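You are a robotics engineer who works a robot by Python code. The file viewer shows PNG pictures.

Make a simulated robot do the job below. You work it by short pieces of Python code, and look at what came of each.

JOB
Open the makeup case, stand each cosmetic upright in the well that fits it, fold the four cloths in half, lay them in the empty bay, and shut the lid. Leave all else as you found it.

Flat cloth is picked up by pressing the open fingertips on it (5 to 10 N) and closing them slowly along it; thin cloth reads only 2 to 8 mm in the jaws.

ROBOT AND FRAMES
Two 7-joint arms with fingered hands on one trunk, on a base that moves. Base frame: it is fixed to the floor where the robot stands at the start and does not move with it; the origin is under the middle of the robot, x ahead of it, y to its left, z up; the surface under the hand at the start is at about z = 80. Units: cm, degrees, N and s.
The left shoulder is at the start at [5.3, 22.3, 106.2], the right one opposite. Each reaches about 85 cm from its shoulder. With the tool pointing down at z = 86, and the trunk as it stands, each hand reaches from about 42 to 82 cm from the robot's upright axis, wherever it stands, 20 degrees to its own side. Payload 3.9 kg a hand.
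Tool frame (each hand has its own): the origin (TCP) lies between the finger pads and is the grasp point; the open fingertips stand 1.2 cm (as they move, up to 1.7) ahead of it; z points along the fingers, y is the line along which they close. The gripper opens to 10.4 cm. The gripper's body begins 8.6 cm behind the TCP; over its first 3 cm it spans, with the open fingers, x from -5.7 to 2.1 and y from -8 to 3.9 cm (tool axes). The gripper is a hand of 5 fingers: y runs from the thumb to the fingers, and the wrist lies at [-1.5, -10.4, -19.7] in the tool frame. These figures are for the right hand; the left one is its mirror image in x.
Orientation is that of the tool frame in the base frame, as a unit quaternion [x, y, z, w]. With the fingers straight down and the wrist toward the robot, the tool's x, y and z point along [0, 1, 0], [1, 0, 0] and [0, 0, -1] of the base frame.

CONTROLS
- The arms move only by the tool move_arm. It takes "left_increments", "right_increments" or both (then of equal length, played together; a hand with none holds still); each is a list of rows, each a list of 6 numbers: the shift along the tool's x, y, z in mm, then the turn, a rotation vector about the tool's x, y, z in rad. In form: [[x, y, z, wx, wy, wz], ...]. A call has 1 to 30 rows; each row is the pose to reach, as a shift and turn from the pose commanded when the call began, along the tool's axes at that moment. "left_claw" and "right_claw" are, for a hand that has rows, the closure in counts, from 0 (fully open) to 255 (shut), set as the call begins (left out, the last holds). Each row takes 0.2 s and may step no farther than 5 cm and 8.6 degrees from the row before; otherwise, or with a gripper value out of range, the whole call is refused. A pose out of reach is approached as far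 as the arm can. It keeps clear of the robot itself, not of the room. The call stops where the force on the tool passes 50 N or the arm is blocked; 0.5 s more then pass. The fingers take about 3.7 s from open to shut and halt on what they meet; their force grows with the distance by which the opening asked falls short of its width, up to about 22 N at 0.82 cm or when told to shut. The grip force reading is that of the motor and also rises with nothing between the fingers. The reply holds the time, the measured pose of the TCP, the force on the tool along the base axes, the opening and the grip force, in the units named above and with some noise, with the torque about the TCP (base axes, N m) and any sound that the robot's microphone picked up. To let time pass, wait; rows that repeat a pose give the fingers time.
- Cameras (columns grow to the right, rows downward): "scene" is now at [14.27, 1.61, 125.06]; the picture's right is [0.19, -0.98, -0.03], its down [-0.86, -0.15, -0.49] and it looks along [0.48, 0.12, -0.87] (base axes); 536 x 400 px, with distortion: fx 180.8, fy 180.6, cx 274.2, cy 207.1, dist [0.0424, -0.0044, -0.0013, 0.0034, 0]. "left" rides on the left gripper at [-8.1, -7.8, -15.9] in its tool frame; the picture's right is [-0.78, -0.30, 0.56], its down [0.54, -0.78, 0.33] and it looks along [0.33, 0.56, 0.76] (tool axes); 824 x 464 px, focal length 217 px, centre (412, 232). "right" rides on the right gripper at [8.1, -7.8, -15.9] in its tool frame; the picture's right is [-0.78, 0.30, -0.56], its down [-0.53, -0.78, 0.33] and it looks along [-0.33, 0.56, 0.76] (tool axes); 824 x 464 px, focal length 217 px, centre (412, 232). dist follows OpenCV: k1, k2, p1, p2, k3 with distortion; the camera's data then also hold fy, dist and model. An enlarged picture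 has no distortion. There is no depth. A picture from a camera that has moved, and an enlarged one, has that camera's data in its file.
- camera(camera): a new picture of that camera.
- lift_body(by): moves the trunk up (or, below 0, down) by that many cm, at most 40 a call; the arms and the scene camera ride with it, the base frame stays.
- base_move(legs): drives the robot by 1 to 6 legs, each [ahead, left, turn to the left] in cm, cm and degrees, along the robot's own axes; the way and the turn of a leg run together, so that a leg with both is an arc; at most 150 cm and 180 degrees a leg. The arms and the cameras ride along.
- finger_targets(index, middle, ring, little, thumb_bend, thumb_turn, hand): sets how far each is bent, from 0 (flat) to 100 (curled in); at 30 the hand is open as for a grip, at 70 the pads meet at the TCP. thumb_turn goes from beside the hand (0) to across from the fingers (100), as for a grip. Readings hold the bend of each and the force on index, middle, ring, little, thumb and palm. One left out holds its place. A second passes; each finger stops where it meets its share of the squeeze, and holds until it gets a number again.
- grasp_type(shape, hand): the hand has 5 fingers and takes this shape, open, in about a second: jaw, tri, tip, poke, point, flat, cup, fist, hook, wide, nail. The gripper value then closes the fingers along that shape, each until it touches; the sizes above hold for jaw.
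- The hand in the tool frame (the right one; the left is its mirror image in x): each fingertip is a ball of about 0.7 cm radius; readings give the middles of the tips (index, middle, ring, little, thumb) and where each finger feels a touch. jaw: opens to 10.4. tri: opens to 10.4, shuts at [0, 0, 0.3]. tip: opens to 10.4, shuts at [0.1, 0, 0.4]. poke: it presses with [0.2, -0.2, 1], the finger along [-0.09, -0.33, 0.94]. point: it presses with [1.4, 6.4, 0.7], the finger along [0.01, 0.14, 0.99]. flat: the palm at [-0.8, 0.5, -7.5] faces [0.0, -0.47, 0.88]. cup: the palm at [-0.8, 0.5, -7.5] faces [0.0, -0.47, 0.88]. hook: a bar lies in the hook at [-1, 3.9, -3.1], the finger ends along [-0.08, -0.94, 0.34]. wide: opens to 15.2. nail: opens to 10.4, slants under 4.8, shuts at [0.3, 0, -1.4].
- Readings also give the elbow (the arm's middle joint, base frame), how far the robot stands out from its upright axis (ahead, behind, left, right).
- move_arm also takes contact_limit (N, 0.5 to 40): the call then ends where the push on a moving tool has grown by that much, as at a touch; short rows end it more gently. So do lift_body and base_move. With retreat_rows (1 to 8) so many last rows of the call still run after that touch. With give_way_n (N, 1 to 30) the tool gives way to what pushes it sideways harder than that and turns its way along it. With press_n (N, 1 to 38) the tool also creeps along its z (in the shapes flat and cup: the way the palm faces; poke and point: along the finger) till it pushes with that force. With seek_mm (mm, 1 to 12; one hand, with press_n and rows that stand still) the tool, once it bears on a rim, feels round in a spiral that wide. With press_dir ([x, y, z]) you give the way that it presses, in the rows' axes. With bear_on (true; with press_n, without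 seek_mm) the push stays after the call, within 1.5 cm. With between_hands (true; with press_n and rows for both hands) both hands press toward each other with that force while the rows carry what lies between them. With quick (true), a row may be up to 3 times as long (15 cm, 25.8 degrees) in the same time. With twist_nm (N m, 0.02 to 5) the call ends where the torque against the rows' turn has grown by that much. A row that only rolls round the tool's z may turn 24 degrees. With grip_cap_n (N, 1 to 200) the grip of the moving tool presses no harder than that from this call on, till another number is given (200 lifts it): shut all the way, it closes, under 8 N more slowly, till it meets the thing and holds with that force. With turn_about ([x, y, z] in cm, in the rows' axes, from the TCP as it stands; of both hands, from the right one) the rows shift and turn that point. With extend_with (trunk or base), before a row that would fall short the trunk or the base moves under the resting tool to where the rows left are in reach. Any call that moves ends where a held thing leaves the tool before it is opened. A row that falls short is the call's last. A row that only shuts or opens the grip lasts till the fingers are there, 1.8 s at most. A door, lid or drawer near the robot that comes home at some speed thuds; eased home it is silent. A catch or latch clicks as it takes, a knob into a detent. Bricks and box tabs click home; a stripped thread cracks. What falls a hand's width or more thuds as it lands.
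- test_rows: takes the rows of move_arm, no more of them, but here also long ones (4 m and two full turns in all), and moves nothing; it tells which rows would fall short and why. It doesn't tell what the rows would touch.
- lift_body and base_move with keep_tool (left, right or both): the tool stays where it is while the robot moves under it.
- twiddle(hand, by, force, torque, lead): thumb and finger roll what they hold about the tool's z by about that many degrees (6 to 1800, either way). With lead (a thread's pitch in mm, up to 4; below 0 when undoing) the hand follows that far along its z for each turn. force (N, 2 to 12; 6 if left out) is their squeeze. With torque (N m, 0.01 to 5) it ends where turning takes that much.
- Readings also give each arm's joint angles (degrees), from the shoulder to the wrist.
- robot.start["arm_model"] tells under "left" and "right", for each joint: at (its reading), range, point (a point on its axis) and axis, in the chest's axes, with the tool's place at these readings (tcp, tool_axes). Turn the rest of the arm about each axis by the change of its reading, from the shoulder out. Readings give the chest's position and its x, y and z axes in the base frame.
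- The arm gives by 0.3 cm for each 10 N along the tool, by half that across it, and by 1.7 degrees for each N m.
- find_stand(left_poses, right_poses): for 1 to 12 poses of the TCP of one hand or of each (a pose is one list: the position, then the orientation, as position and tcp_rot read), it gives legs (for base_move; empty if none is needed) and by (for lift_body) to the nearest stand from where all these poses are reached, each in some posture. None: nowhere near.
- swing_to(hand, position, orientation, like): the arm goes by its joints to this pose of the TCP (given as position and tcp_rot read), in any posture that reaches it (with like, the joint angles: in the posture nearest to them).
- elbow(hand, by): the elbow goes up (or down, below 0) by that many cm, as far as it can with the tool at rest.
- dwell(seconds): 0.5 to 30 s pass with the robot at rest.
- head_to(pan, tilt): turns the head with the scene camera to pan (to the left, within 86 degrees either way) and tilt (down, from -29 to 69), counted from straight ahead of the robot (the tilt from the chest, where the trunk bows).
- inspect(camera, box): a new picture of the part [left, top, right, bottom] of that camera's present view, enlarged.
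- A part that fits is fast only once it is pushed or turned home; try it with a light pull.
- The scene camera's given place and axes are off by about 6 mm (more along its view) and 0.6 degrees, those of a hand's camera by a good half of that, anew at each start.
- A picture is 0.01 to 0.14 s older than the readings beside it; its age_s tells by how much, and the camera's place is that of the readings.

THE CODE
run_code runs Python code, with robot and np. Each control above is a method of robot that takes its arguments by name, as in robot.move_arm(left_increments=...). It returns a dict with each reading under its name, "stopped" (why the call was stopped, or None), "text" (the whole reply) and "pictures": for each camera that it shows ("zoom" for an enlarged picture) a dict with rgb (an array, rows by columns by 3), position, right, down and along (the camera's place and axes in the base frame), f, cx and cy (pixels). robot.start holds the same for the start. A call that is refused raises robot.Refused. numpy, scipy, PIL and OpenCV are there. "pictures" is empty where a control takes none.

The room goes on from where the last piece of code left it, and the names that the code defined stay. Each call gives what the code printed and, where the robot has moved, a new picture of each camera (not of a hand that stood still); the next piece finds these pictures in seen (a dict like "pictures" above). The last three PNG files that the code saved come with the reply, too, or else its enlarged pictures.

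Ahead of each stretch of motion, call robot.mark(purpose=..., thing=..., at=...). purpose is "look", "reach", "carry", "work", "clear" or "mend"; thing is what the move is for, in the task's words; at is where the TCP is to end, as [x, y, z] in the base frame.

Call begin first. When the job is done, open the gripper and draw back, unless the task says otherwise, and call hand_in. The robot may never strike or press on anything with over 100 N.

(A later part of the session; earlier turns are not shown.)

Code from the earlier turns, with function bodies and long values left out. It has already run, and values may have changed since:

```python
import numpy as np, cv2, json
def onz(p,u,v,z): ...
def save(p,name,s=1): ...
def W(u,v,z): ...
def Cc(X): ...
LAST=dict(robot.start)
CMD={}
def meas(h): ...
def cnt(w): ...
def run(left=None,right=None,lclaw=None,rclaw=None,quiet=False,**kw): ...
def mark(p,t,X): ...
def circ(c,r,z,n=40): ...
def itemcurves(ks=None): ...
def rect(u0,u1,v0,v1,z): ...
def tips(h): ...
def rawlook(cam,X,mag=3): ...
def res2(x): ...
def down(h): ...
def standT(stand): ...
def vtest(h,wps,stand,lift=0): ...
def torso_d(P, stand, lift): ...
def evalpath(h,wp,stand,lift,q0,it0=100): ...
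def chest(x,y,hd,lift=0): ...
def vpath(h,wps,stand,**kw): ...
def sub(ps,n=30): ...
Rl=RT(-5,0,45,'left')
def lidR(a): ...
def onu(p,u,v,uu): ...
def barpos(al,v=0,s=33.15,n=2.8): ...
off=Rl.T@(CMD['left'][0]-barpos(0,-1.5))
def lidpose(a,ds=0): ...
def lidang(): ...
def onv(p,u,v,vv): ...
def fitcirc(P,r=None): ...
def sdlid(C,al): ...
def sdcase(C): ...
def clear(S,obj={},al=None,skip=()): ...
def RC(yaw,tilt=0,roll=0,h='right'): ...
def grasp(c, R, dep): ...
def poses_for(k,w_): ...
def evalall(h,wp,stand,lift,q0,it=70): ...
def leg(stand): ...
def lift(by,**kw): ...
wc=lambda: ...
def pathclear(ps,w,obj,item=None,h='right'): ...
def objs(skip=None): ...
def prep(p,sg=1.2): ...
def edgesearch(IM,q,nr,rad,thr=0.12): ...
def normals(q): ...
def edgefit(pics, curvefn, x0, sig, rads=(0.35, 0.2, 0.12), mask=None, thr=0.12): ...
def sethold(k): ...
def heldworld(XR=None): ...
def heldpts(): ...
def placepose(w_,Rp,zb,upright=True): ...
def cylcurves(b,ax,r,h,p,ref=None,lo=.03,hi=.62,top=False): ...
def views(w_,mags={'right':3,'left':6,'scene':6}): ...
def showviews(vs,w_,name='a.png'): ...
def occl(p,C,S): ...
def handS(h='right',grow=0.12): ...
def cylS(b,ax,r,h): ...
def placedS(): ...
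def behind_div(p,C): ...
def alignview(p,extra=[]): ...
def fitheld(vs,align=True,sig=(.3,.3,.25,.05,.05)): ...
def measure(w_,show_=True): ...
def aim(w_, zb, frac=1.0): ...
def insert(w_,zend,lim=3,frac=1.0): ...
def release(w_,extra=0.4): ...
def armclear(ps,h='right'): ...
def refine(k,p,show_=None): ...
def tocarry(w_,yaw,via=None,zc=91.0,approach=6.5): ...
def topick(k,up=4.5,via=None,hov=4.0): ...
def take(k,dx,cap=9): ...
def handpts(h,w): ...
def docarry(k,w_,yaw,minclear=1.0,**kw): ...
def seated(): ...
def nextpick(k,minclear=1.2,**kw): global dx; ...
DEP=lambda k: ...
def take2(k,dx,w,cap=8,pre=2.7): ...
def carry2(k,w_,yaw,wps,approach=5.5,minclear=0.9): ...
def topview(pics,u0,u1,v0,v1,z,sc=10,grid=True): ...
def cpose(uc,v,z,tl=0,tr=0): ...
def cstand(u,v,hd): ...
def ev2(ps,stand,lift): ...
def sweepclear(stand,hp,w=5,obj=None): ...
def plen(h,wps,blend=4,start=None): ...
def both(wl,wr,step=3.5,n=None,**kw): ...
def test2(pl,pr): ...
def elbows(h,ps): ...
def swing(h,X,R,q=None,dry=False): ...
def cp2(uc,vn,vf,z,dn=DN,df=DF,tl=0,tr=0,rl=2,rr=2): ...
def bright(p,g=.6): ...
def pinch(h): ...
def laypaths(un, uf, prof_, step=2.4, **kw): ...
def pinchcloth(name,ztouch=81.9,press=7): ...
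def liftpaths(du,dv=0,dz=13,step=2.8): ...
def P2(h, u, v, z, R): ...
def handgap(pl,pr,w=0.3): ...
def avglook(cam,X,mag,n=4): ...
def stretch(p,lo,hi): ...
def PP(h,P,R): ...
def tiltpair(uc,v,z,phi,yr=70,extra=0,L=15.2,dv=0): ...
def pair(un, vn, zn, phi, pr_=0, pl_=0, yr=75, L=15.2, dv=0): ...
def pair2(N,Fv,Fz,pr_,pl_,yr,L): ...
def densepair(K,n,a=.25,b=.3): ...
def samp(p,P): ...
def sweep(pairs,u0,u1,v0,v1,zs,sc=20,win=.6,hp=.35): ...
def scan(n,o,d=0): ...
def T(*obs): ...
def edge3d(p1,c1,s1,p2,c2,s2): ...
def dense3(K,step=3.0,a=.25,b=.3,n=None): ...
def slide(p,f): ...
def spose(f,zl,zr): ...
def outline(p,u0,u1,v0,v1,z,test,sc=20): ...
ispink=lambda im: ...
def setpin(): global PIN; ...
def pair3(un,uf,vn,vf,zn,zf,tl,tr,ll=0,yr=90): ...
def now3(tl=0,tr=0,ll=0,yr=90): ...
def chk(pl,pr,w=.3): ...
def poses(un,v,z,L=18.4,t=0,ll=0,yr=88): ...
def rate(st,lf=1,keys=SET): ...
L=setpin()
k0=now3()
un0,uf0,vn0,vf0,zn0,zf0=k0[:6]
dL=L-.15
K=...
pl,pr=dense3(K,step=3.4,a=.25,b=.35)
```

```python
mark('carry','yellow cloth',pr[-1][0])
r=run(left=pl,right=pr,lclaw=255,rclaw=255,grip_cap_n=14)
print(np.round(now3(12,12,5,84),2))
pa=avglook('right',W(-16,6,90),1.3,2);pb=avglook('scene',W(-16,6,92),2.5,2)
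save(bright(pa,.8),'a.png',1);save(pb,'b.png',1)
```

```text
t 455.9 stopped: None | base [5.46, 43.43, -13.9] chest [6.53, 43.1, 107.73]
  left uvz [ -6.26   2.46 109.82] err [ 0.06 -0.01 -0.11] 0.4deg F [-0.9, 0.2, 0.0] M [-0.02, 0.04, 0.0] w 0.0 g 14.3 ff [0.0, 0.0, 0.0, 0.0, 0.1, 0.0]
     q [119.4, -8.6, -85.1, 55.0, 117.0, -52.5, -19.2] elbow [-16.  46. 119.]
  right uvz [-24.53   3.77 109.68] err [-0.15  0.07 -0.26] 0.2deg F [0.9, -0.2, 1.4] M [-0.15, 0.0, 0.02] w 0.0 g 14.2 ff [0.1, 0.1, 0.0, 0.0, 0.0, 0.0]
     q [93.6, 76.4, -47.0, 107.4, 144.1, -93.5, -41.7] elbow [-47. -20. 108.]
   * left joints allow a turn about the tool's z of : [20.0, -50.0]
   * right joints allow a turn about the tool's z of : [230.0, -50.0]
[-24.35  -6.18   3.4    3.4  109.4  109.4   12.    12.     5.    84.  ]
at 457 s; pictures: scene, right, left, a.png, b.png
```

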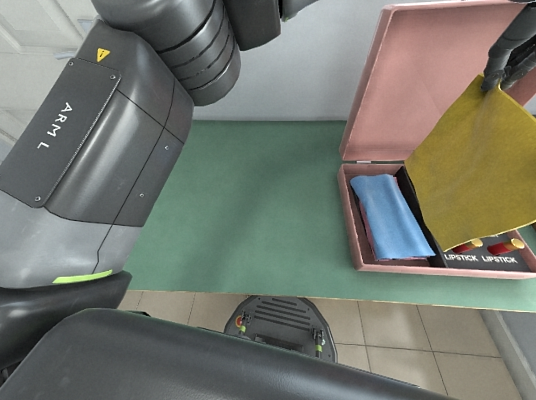

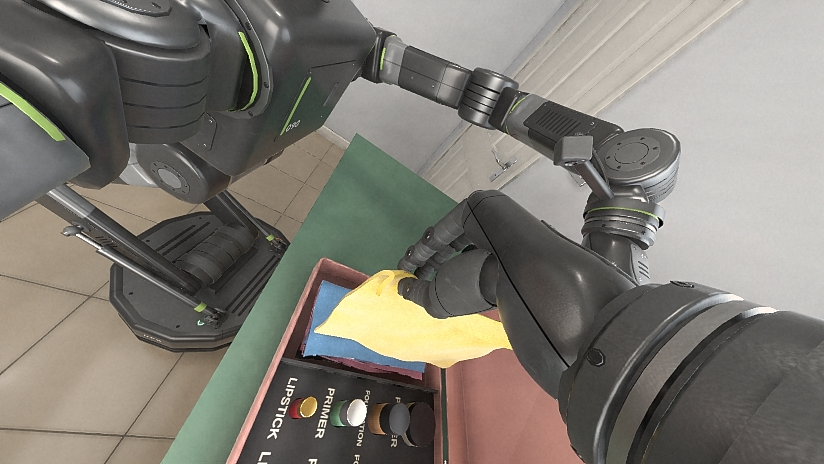

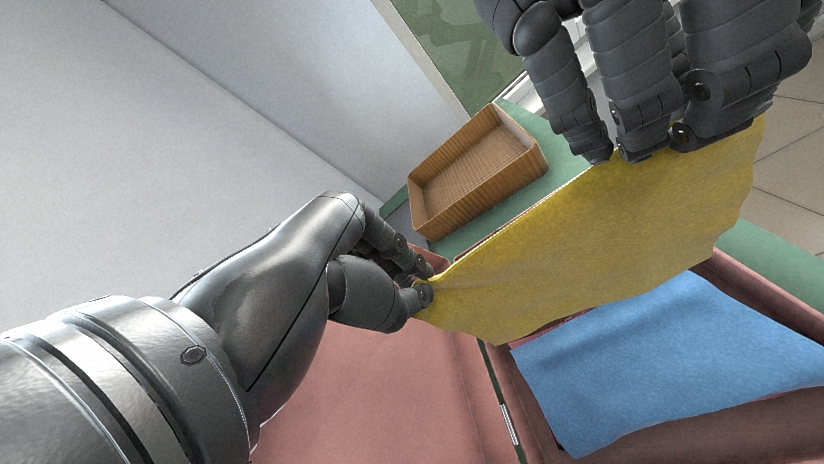

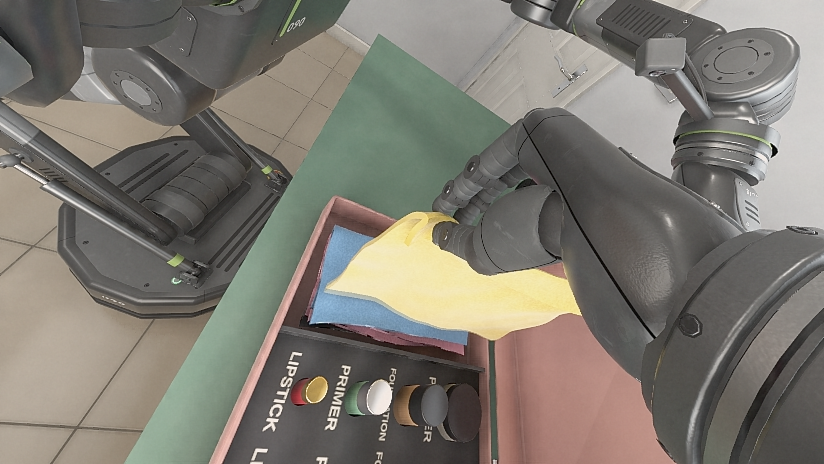

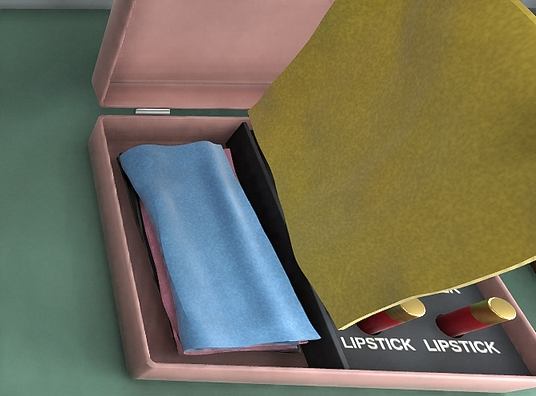

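```python
print(T((pa,325,291,1),(pb,339,329,1)))
print(T((pa,495,339,1),(pb,248,111,1)))
print('blue near right',T((pa,309,323,1),(pb,320,338,1)),'near left',T((pa,335,225,1),(pb,183,348,1)))
print(Cc(pinch('left')),Cc(pinch('right')))
pl_=avglook('left',W(-10,6,88),1.4,2);save(bright(pl_,.8),'c.png',1)
```

```text
(array([-26.43,   3.19,  89.26]), [0.13, 0.13])
(array([-2.12,  3.  , 89.29]), [0.31, 0.31])
blue near right (array([-25.77,   1.02,  84.35]), [0.04, 0.04]) near left (array([-27.04,  13.39,  83.97]), [0.02, 0.02])
[ -6.18   3.2  109.36] [-24.4    3.54 109.13]
at 457 s; pictures: c.png
```

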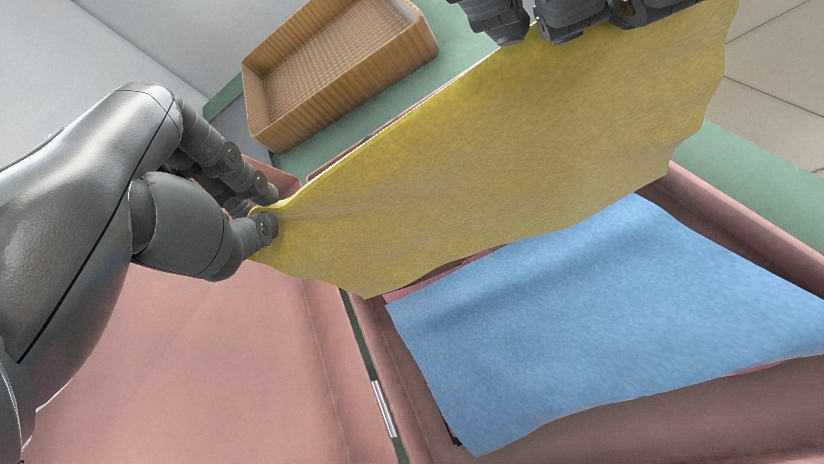

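```python
print('blue far right',T((pl_,386,304,1),(pb,221,145,1)),T((pl_,386,304,1),(pa,467,347,1)))
print('blue far left',T((pl_,468,457,1),(pb,119,157,1)))
print('blue near right',T((pl_,637,193,1),(pb,320,338,1)))
print('yellow far',T((pl_,366,298,1),(pb,248,111,1)),'near',T((pl_,667,174,1),(pb,339,329,1)))
```

```text
blue far right (array([-2.73,  3.39, 83.93]), [0.08, 0.08]) (array([-2.1 ,  2.96, 83.06]), [0.35, 0.35])
blue far left (array([-3.75, 15.29, 82.96]), [0.37, 0.37])
blue near right (array([-26.02,   2.88,  85.93]), [0.58, 0.58])
yellow far (array([-3.12,  3.82, 89.95]), [0.11, 0.11]) near (array([-26.65,   3.87,  89.79]), [0.2, 0.2])
at 457 s; pictures: none, as the robot has not moved
```

```python
un=-24.35;uf=un+L-.15
K=[(un,uf,3.4,3.4,109.4,109.4,12,12,5,84),
   (un,uf,1.4,1.3,106.6,106.3,11,11,5,84),
   (un,uf,4.6,4.5,104.8,104.4,9,9,5,84),
   (un,uf,8.0,7.9,101.9,101.5,6,6,5,84),
   (un,uf,11.4,11.3,97.8,97.4,3,3,5,84)]
pl,pr=dense3(K,step=2.0,a=.2,b=.3)
if chk(pl,pr):
    mark('work','yellow cloth',pr[-1][0])
    r=run(left=pl,right=pr)
    pa=avglook('right',W(-16,6,87),1.5,2);pb=avglook('scene',W(-16,6,88),2.8,2);pc=avglook('left',W(-10,6,87),1.3,2)
    save(bright(pa,.9),'a.png',1.5);save(pb,'b.png',2);save(bright(pc,.8),'c.png',1.5)
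```

```text
11 every row is in reach ((4.9, 'lid'), 10, 11) ((12.7, 'case'), 10, 11) 7.0
t 459.2 stopped: None | base [5.46, 43.43, -13.9] chest [6.6, 43.14, 107.58]
  left uvz [-6.3  10.31 97.69] err [ 0.    0.01 -0.08] 0.5deg F [-0.7, 0.0, 0.4] M [0.02, -0.01, 0.01] w 0.0 g 14.2 ff [0.1, 0.0, 0.0, 0.1, 0.1, 0.0]
     q [115.4, 3.8, -96.5, 77.6, 110.8, -46.1, -11.3] elbow [-13.  52. 117.]
  right uvz [-24.55  11.88  98.09] err [-0.16  0.1  -0.2 ] 0.3deg F [0.3, -0.4, 1.2] M [-0.06, -0.05, -0.01] w 0.0 g 14.4 ff [0.0, 0.0, 0.0, 0.0, 0.0, 0.0]
     q [86.7, 73.8, -55.7, 128.0, 127.5, -76.2, -35.8] elbow [-45. -19. 106.]
   * left joints allow a turn about the tool's z of : [60.0, -70.0]
   * right joints allow a turn about the tool's z of : [40.0, -160.0]
at 459 s; pictures: scene, right, left, a.png, b.png, c.png
```

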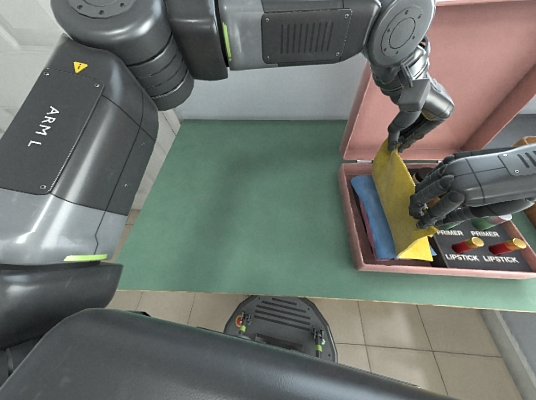

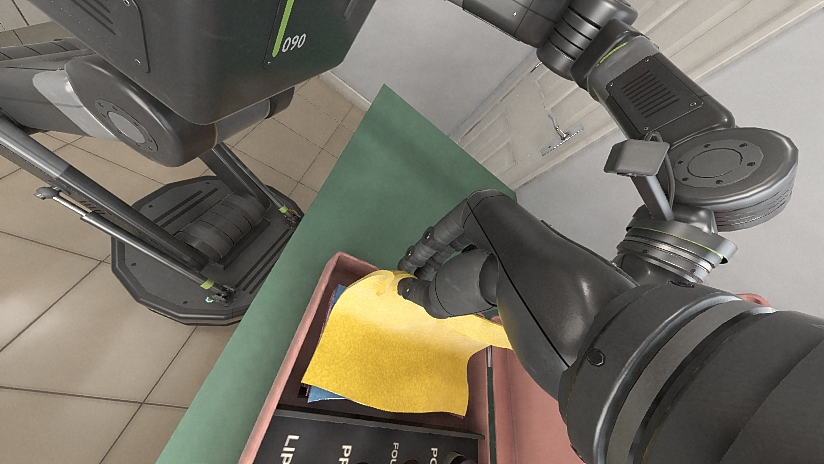

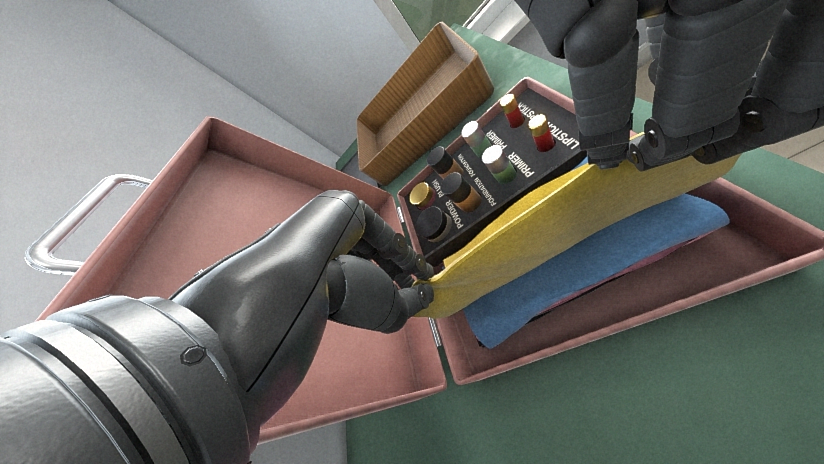

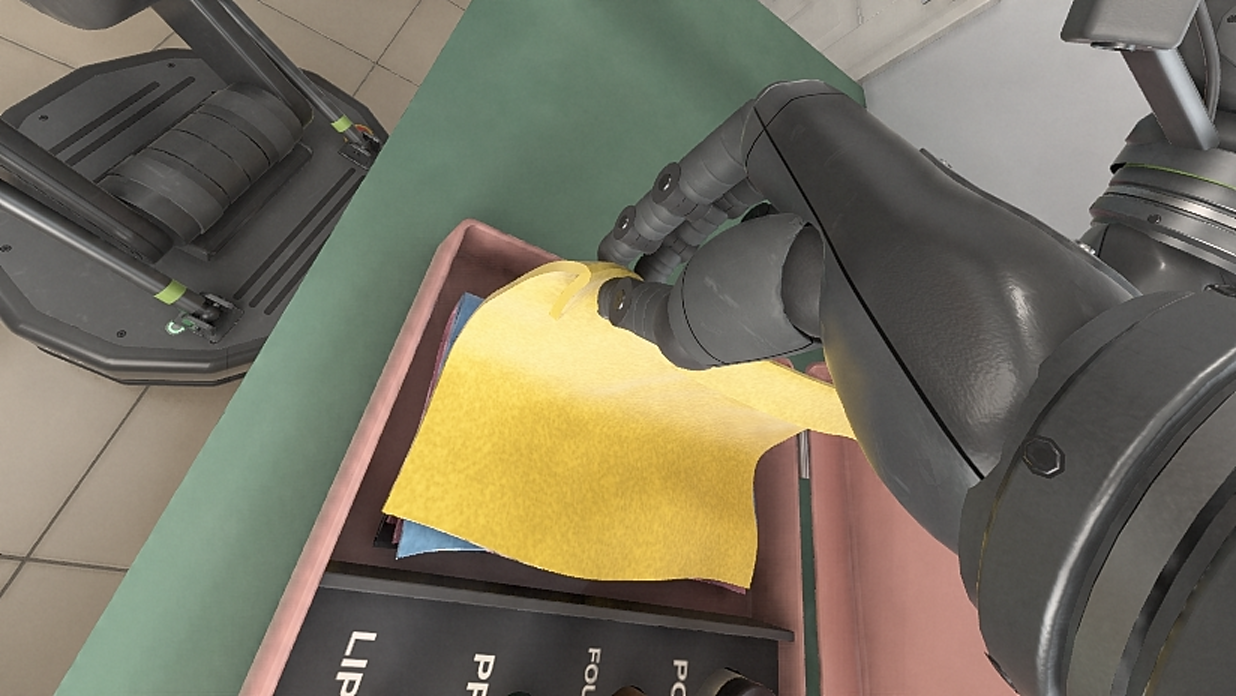

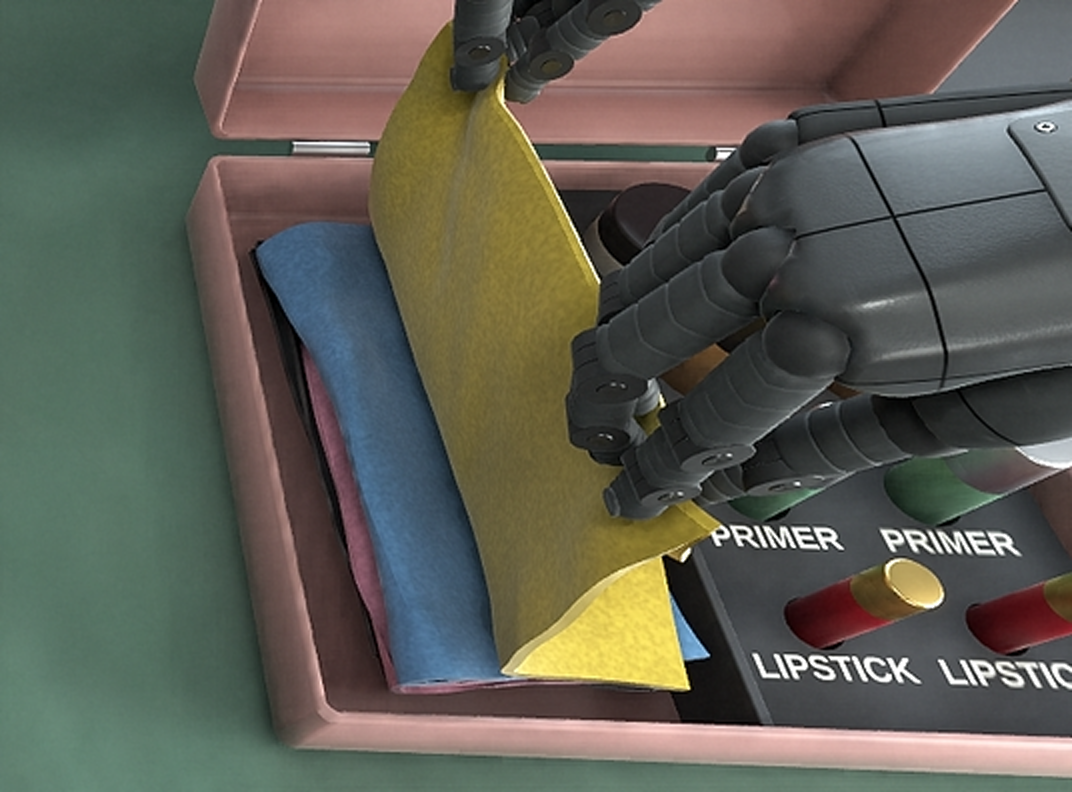

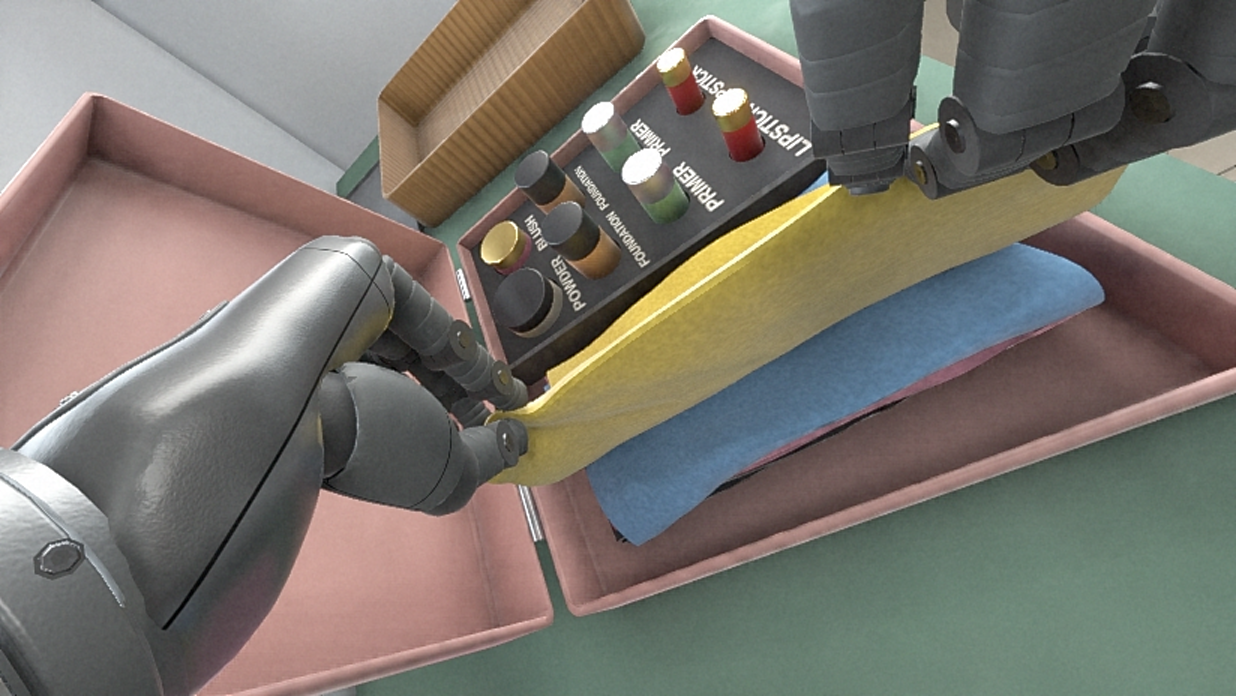

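```python
print('near lower',T((pa,383,512,1.5),(pb,691,689,2)))
print('far lower',T((pa,751,588,1.5),(pc,547,373,1.5)))
print('near bend',onz(pb,502,670,85.5) if 0 else Cc(onz(pb,251,335,85.5)) if np.linalg.norm(onz(pb,251,335,85.5)[:2])>0 else 0, onz(pb,251,335,85.5))
print('mid edge',onz(pa,590/1.5,579/1.5,85))
print(Cc(pinch('left')),Cc(pinch('right')))
```

```text
near lower (array([-27.2 ,   2.54,  84.87]), [0.13, 0.13])
far lower (array([-2.87,  2.23, 83.84]), [0.23, 0.23])
near bend [-27.02  10.09  85.5 ] [28.56 15.86 85.5 ]
mid edge [39.06  6.19 85.  ]
[-6.23 11.11 97.35] [-24.39  11.54  97.6 ]
at 459 s; pictures: none, as the robot has not moved
```

```python
vn,vf=7.6,7.4
un2=-24.6;uf2=un2+L-.15
K=[(un,uf,11.4,11.3,97.8,97.4,3,3,5,84),
   (un-.1,uf-.1,11.6,11.6,95.1,94.6,1,1,5,84),
   (un2,uf2,vn+2.4,vf+2.4,92.1,91.5,0,0,5,84),
   (un2,uf2,vn,vf,89.4,88.7,0,0,5,84)]
pl,pr=dense3(K,step=1.7,a=.2,b=.35)
if chk(pl,pr):
    mark('work','yellow cloth',pr[-1][0])
    r=run(left=pl,right=pr)
    pa=avglook('right',W(-16,6,87),1.3,2);pb=avglook('scene',W(-16,6,88),2.8,2);pc=avglook('left',W(-10,6,87),1.2,2)
    save(bright(pa,.9),'a.png',1.5);save(pb,'b.png',2);save(bright(pc,.8),'c.png',1.5)
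```

```text
8 every row is in reach ((3.6, 'lid'), 6, 8) ((4.8, 'case'), 7, 8) 6.2
t 461.4 stopped: None | base [5.46, 43.43, -13.9] chest [6.59, 43.09, 107.56]
  left uvz [-6.55  6.34 88.92] err [-0.   -0.03 -0.1 ] 0.2deg F [-0.9, 0.3, 0.6] M [-0.01, 0.0, 0.02] w 0.0 g 13.9 ff [0.0, 0.0, 0.0, 0.0, 0.1, 0.0]
     q [103.0, -4.5, -94.4, 69.6, 97.3, -47.5, -9.6] elbow [-13.  48. 110.]
  right uvz [-24.81   8.08  89.63] err [-0.17  0.08 -0.23] 0.2deg F [0.7, -0.4, 1.0] M [-0.03, 0.0, 0.01] w 0.0 g 14.3 ff [0.0, 0.0, 0.0, 0.0, 0.0, 0.0]
     q [75.6, 81.5, -61.3, 129.1, 120.2, -70.1, -49.2] elbow [-49. -20. 105.]
   * left joints allow a turn about the tool's z of : [40.0, -80.0]
   * right joints allow a turn about the tool's z of : [40.0, -170.0]
at 462 s; pictures: scene, right, left, a.png, b.png, c.png
```

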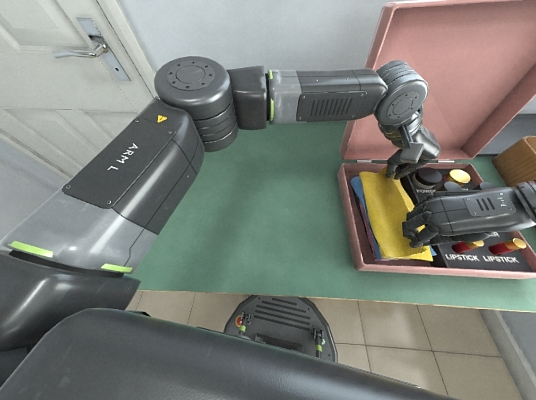

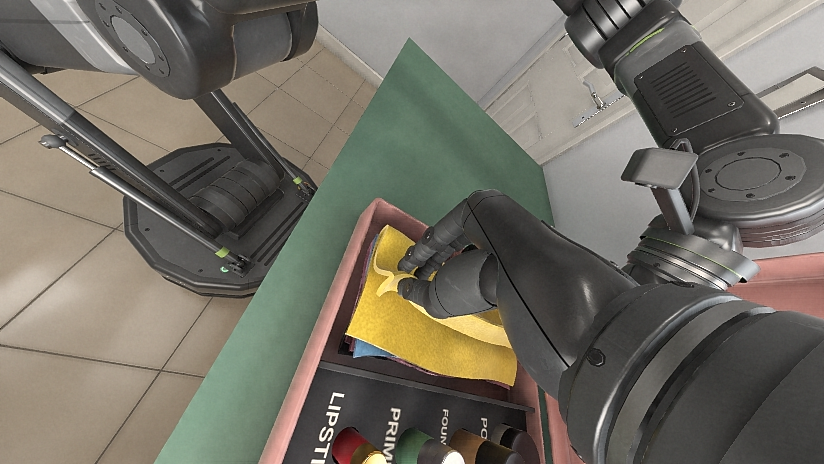

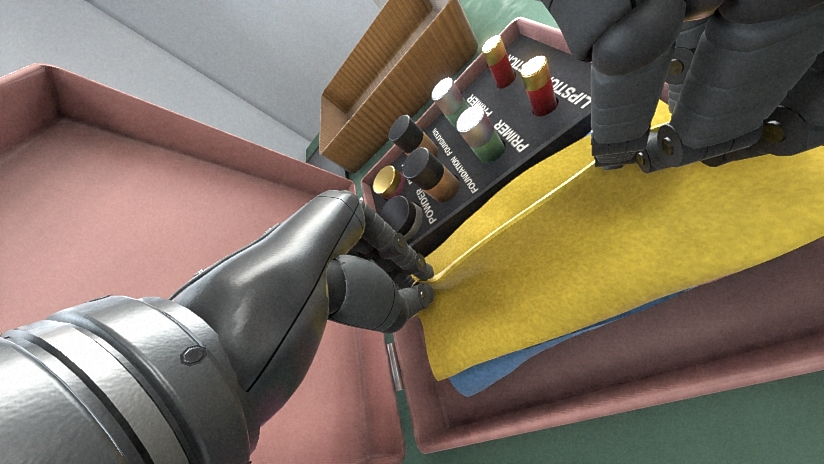

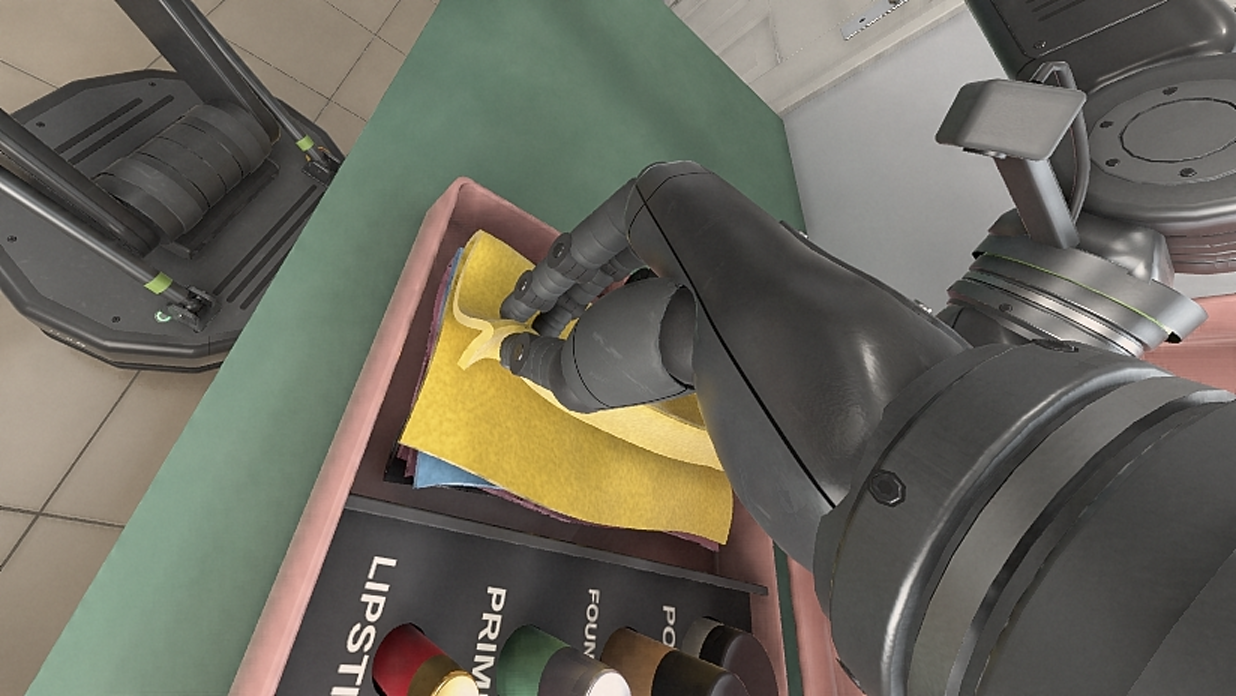

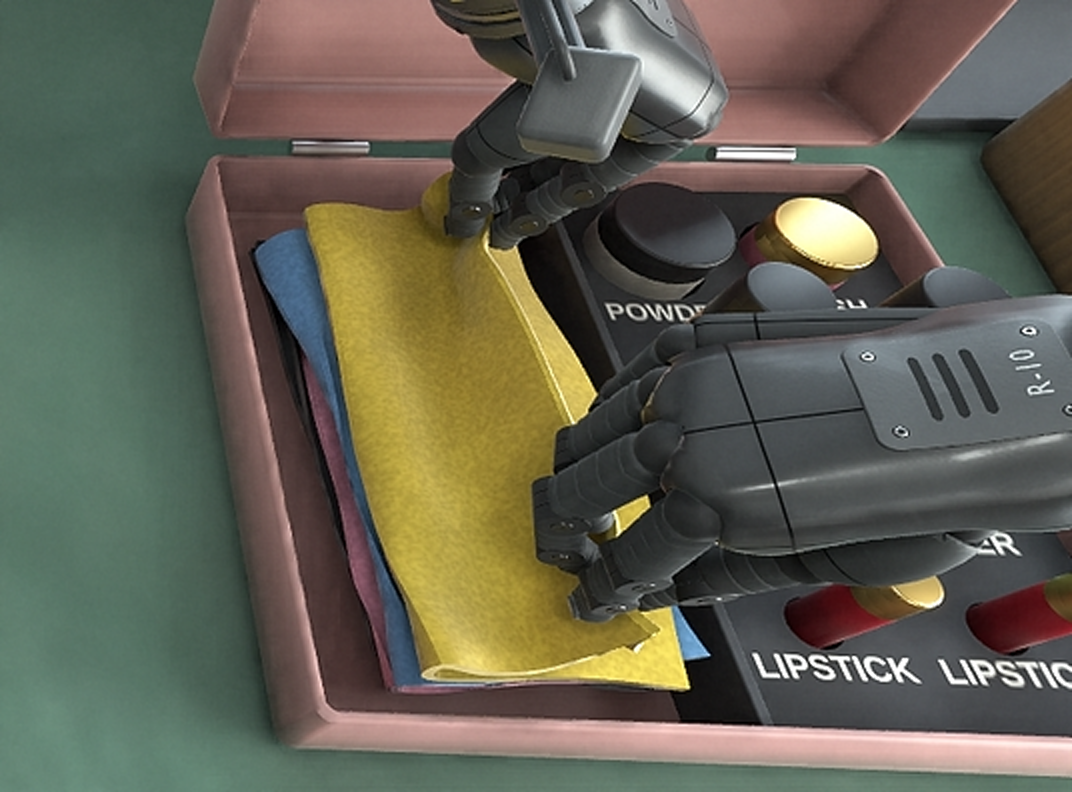

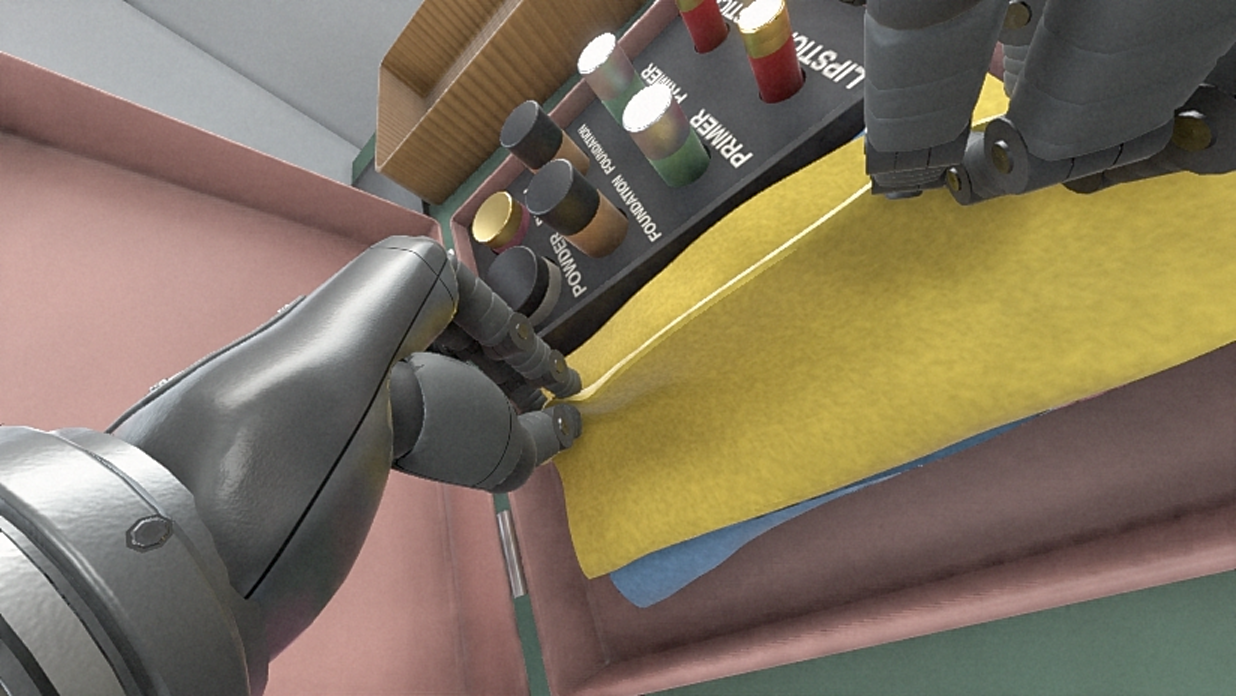

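```python
print('far fold',T((pc,586,578,1.5),(pb,305,209,2)))
print('near fold',T((pa,476,232,1.5),(pb,424,672,2)))
print('near lower',T((pa,398,441,1.5),(pb,691,689,2)))
print('near upper corner',T((pa,461,366,1.5),(pb,656,634,2)))
print(Cc(pinch('left')),Cc(pinch('right')))
```

```text
far fold (array([-3.99, 13.76, 86.38]), [0.17, 0.17])
near fold (array([-27.28,  13.43,  86.06]), [0.11, 0.11])
near lower (array([-27.29,   2.56,  84.9 ]), [0.06, 0.06])
near upper corner (array([-26.43,   5.65,  88.04]), [0.21, 0.21])
[-6.48  7.17 88.63] [-24.65   7.71  89.16]
at 462 s; pictures: none, as the robot has not moved
```

```python
K=[(un2,uf2,vn,vf,89.4,88.7,0,0,5,84),(un2,uf2,vn+.7,vf+.2,90.4,89.7,0,0,5,84)]
pl,pr=dense3(K,n=3,a=0,b=0)
K2=[K[1],(un2-.3,uf2-.8,vn+1.2,vf+1.0,94,93.5,2,2,5,84),(un2-2.5,uf2-3.5,vn+3,vf+6,101,101,6,4,5,84)]
pl2,pr2=dense3(K2,step=3.5,a=.2,b=.4)
if chk(pl+pl2,pr+pr2,3.6):
    mark('clear','yellow cloth',pr2[-1][0])
    r=run(left=pl+pl2,right=pr+pr2,lclaw=cnt(3.6),rclaw=cnt(3.6))
    pa=avglook('right',W(-16,7,86),1.7,2);pb=avglook('scene',W(-16,7,86),2.8,2);pc=avglook('left',W(-14,7,86),1.4,2)
    save(bright(pa,.9),'a.png',1.5);save(pb,'b.png',2);save(bright(pc,.8),'c.png',1.5)
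```

```text
8 every row is in reach ((3.7, 'lid'), 0, 8) ((5.2, 'case'), 0, 8) 5.8
t 463.6 stopped: None | base [5.46, 43.43, -13.9] chest [6.51, 43.17, 107.74]
  left uvz [-10.07  12.42 101.31] err [-0.01  0.   -0.12] 0.2deg F [0.3, 0.1, 0.2] M [0.01, 0.04, -0.04] w 3.53 g 0.1 ff [0.0, 0.1, 0.0, 0.1, 0.0, 0.0]
     q [113.2, 9.9, -86.7, 89.4, 100.5, -50.6, -0.9] elbow [-13.  56. 116.]
  right uvz [-27.33  10.96 101.29] err [-0.2  -0.01 -0.2 ] 0.3deg F [0.1, -0.7, 1.6] M [-0.06, 0.01, 0.01] w 3.5 g 0.0 ff [0.0, 0.0, 0.0, 0.0, 0.0, 0.1]
     q [88.2, 77.8, -50.4, 129.5, 133.7, -79.3, -34.3] elbow [-47. -20. 107.]
   * left joints allow a turn about the tool's z of : [80.0, -110.0]
   * right joints allow a turn about the tool's z of : [40.0, -160.0]
at 464 s; pictures: scene, right, left, a.png, b.png, c.png
```

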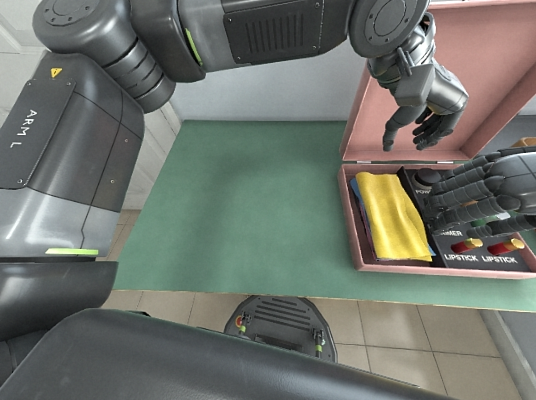

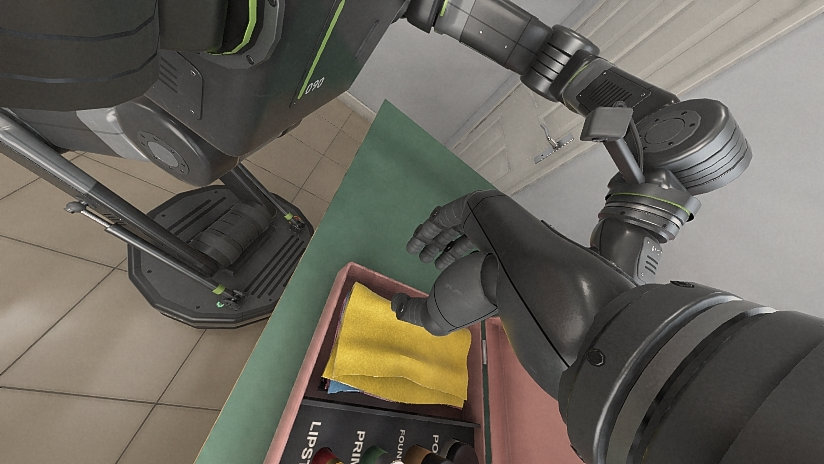

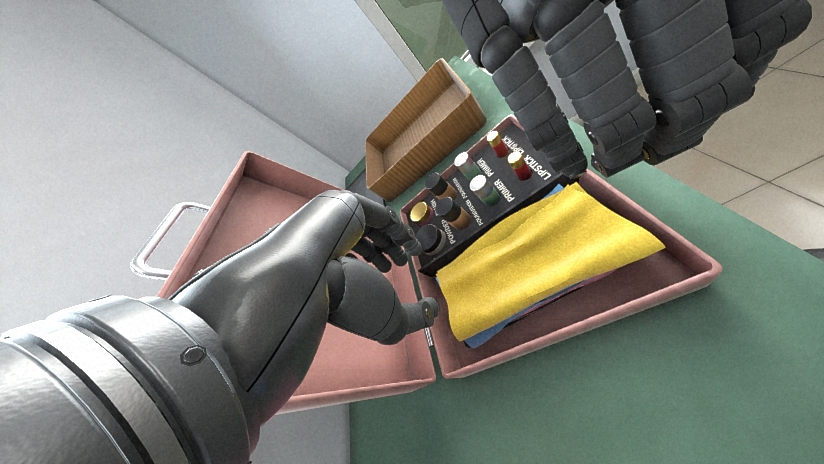

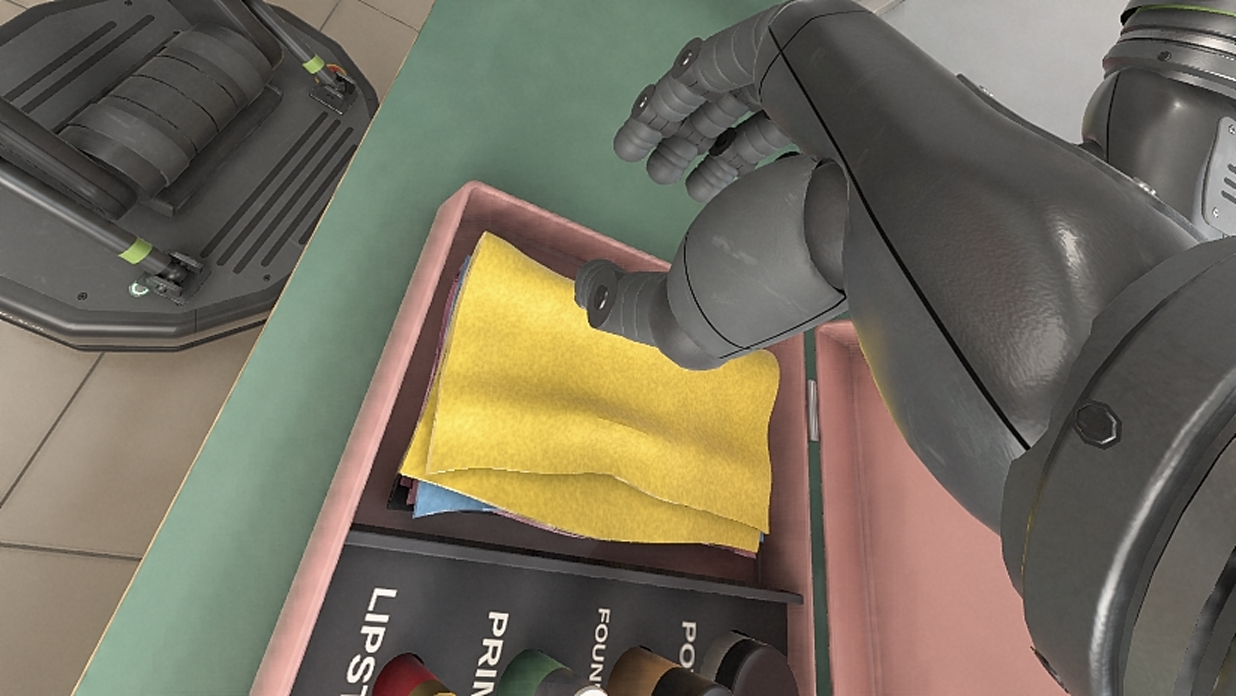

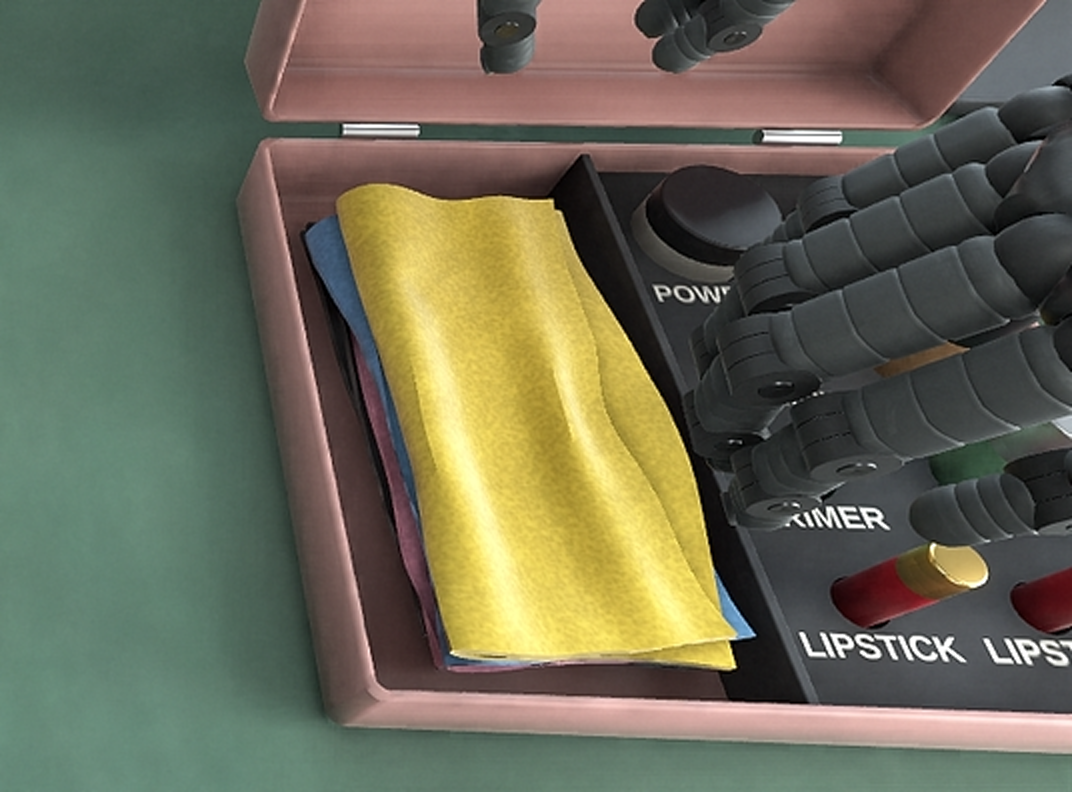

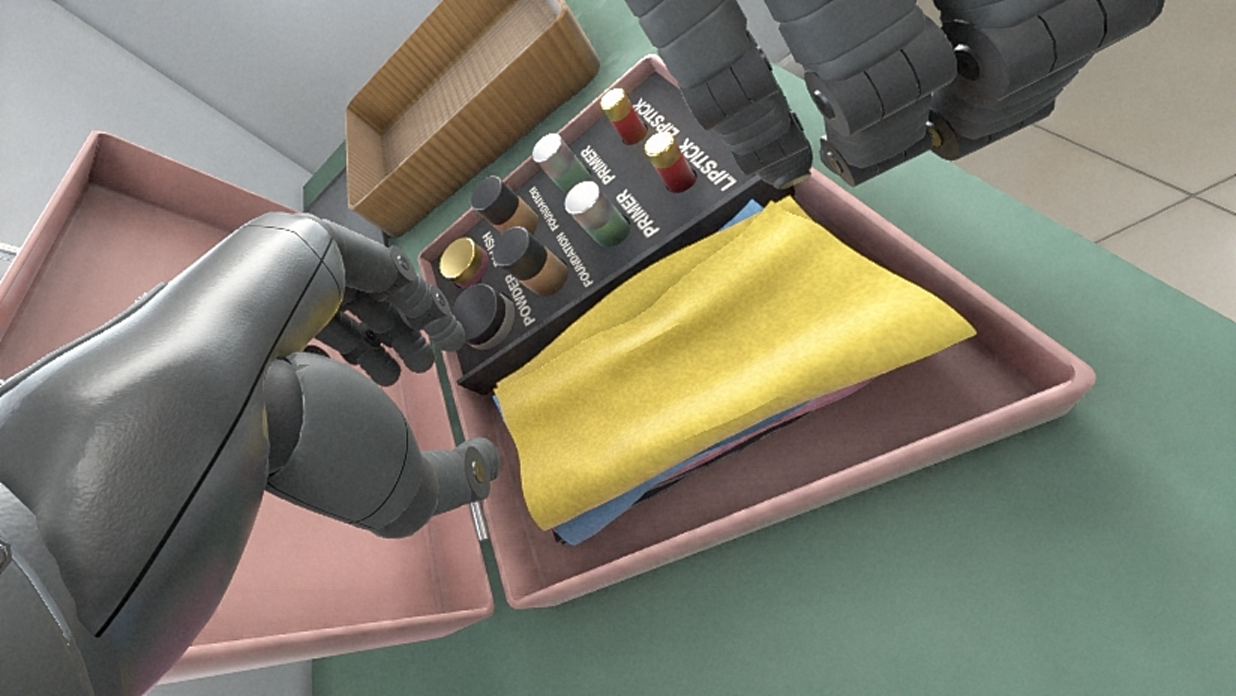

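```python
print('near lower',T((pa,399,472,1.5),(pb,735,669,2)))
print('near upper',T((pa,427,473,1.5),(pb,738,637,2)))
print('far upper',T((pa,768,533,1.5),(pb,553,199,2)))
print('far lower',T((pa,756,552,1.5),(pb,560,210,2)))
print('near fold',T((pa,485,232,1.5),(pb,451,652,2)),T((pc,976,331,1.5),(pb,451,652,2)))
print('far fold',T((pc,543,529,1.5),(pb,337,200,2)))
print('mid upper',T((pa,612,474,1.5),(pb,604,415,2)))
print('mid lower',T((pa,592,538,1.5),(pb,677,425,2)))
```

```text
near lower (array([-27.25,   2.59,  84.78]), [0.11, 0.11])
near upper (array([-26.26,   2.75,  85.74]), [0.1, 0.1])
far upper (array([-3.4 ,  3.13, 85.23]), [0.05, 0.05])
far lower (array([-3.13,  2.05, 84.01]), [0.02, 0.02])
near fold (array([-27.3 ,  14.25,  85.96]), [0.12, 0.12]) (array([-27.41,  14.49,  86.07]), [0.16, 0.16])
far fold (array([-3.66, 14.32, 85.25]), [0.19, 0.19])
mid upper (array([-15.88,   4.35,  85.16]), [0.21, 0.21])
mid lower (array([-16.48,   1.42,  85.26]), [0.09, 0.09])
at 464 s; pictures: none, as the robot has not moved
```

```python
wpL=[lidpose(a_) for a_ in (100.3,85,70,55,40,25,12,0)]
q0=np.array(LAST['left_joint angles'])
for u_ in (-66.4,-60):
  for v_ in (-9.6,0):
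    for lf in (2,10,19):
        st=cstand(u_,v_,5)
        m,e,d,qs,els=evalpath('left',wpL,st,lf,q0)
        print(u_,v_,lf,'margin %.0f err %.1f torso %.1f'%(m,e,d),qs[0].round(0),qs[-1].round(0),Cc(els[0]).round(0),Cc(els[-1]).round(0))
```

```text
-66.4 -9.6 2 margin 2 err 7.0 torso 0.6 [103.  13. -76.  68.  13. -53.  69.] [ 118.  -21. -145.  142.   34. -113.  170.] [-32.  21. 112.] [-33.   3. 117.]
-66.4 -9.6 10 margin 2 err 2.3 torso 0.3 [ 91.  12. -77.  66.   1. -49.  76.] [  4.  28. -64. 133. -63. -69.  69.] [-33.  21. 115.] [-66.  27.  87.]
-66.4 -9.6 19 margin 11 err 0.0 torso 1.4 [ 77.   9. -76.  58. -13. -42.  85.] [ -2.  27. -63. 115. -71. -61.  87.] [-35.  19. 119.] [-68.  26.  96.]
-66.4 0 2 margin 2 err 5.0 torso -0.6 [107.  -1. -81.  56.  12. -55.  75.] [ 119.  -21. -131.  134.   44. -113.  168.] [-31.  23. 114.] [-34.  12. 118.]
-66.4 0 10 margin 2 err 5.1 torso 0.8 [ 94.  -2. -82.  54.   1. -51.  81.] [  97.  -21. -144.  122.   29. -113.  162.] [-32.  22. 117.] [-34.  12. 116.]
-66.4 0 19 margin 17 err 0.0 torso -1.4 [ 81.  -6. -82.  44. -13. -45.  90.] [  2.  12. -70. 105. -74. -66.  82.] [-35.  20. 121.] [-66.  27.  94.]
-60 -9.6 2 margin 2 err 12.5 torso -2.1 [103.  20. -76.  87.  13. -65.  72.] [ 107.  -21. -141.  142.   44. -113.  170.] [-26.  25. 112.] [-26.   3. 112.]
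-60 -9.6 10 margin 2 err 17.0 torso -4.4 [ 89.  20. -76.  86.   1. -61.  76.] [  87.  -21. -145.  142.   28. -113.  170.] [-28.  25. 114.] [-28.   3. 111.]
-60 -9.6 19 margin 2 err 0.1 torso -2.6 [ 73.  18. -74.  80. -12. -55.  81.] [-11.  30. -64. 119. -81. -63.  89.] [-31.  23. 117.] [-67.  27.  97.]
-60 0 2 margin 2 err 10.1 torso -4.0 [107.   6. -81.  77.  12. -68.  77.] [ 115.  -21. -125.  139.   56. -113.  170.] [-25.  27. 114.] [-27.  12. 116.]
-60 0 10 margin 2 err 12.5 torso -2.8 [ 92.   5. -81.  76.   0. -66.  81.] [  90.  -21. -143.  128.   39. -113.  170.] [-26.  26. 116.] [-28.  12. 113.]
-60 0 19 margin 14 err 0.0 torso -6.3 [ 77.   4. -80.  70. -13. -60.  86.] [ -8.  14. -71. 109. -83. -67.  83.] [-29.  25. 119.] [-65.  28.  94.]
at 464 s; pictures: none, as the robot has not moved
```

```python
SL=(-12.35,-0.3,0.0)
print(leg(SL),sweepclear(SL,{h:meas(h) for h in ('left','right')},3.6))
Rm,t=standT(SL)
for h in ('left','right'):
    print(h,Cc(Rm.T@(np.array(LAST[h+'_elbow'])-t)) if h+'_elbow' in LAST else [k for k in LAST if 'elbow' in k])
print(LAST['trunk travel left (down, up)'])
```

```text
[-12.4, -45.7, 13.9] ({'left': ((9.3, 'lid'), array([-19.7, -21.9, 101.3])), 'right': ((13.6, 'lipB'), array([-36.1, -27.4, 101.3]))}, np.float64(-52.43749405927975))
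left [-32.47  19.66 115.9 ]
right [-48.28 -61.97 107.1 ]
[-19.4, 19.8]
at 464 s; pictures: none, as the robot has not moved
```

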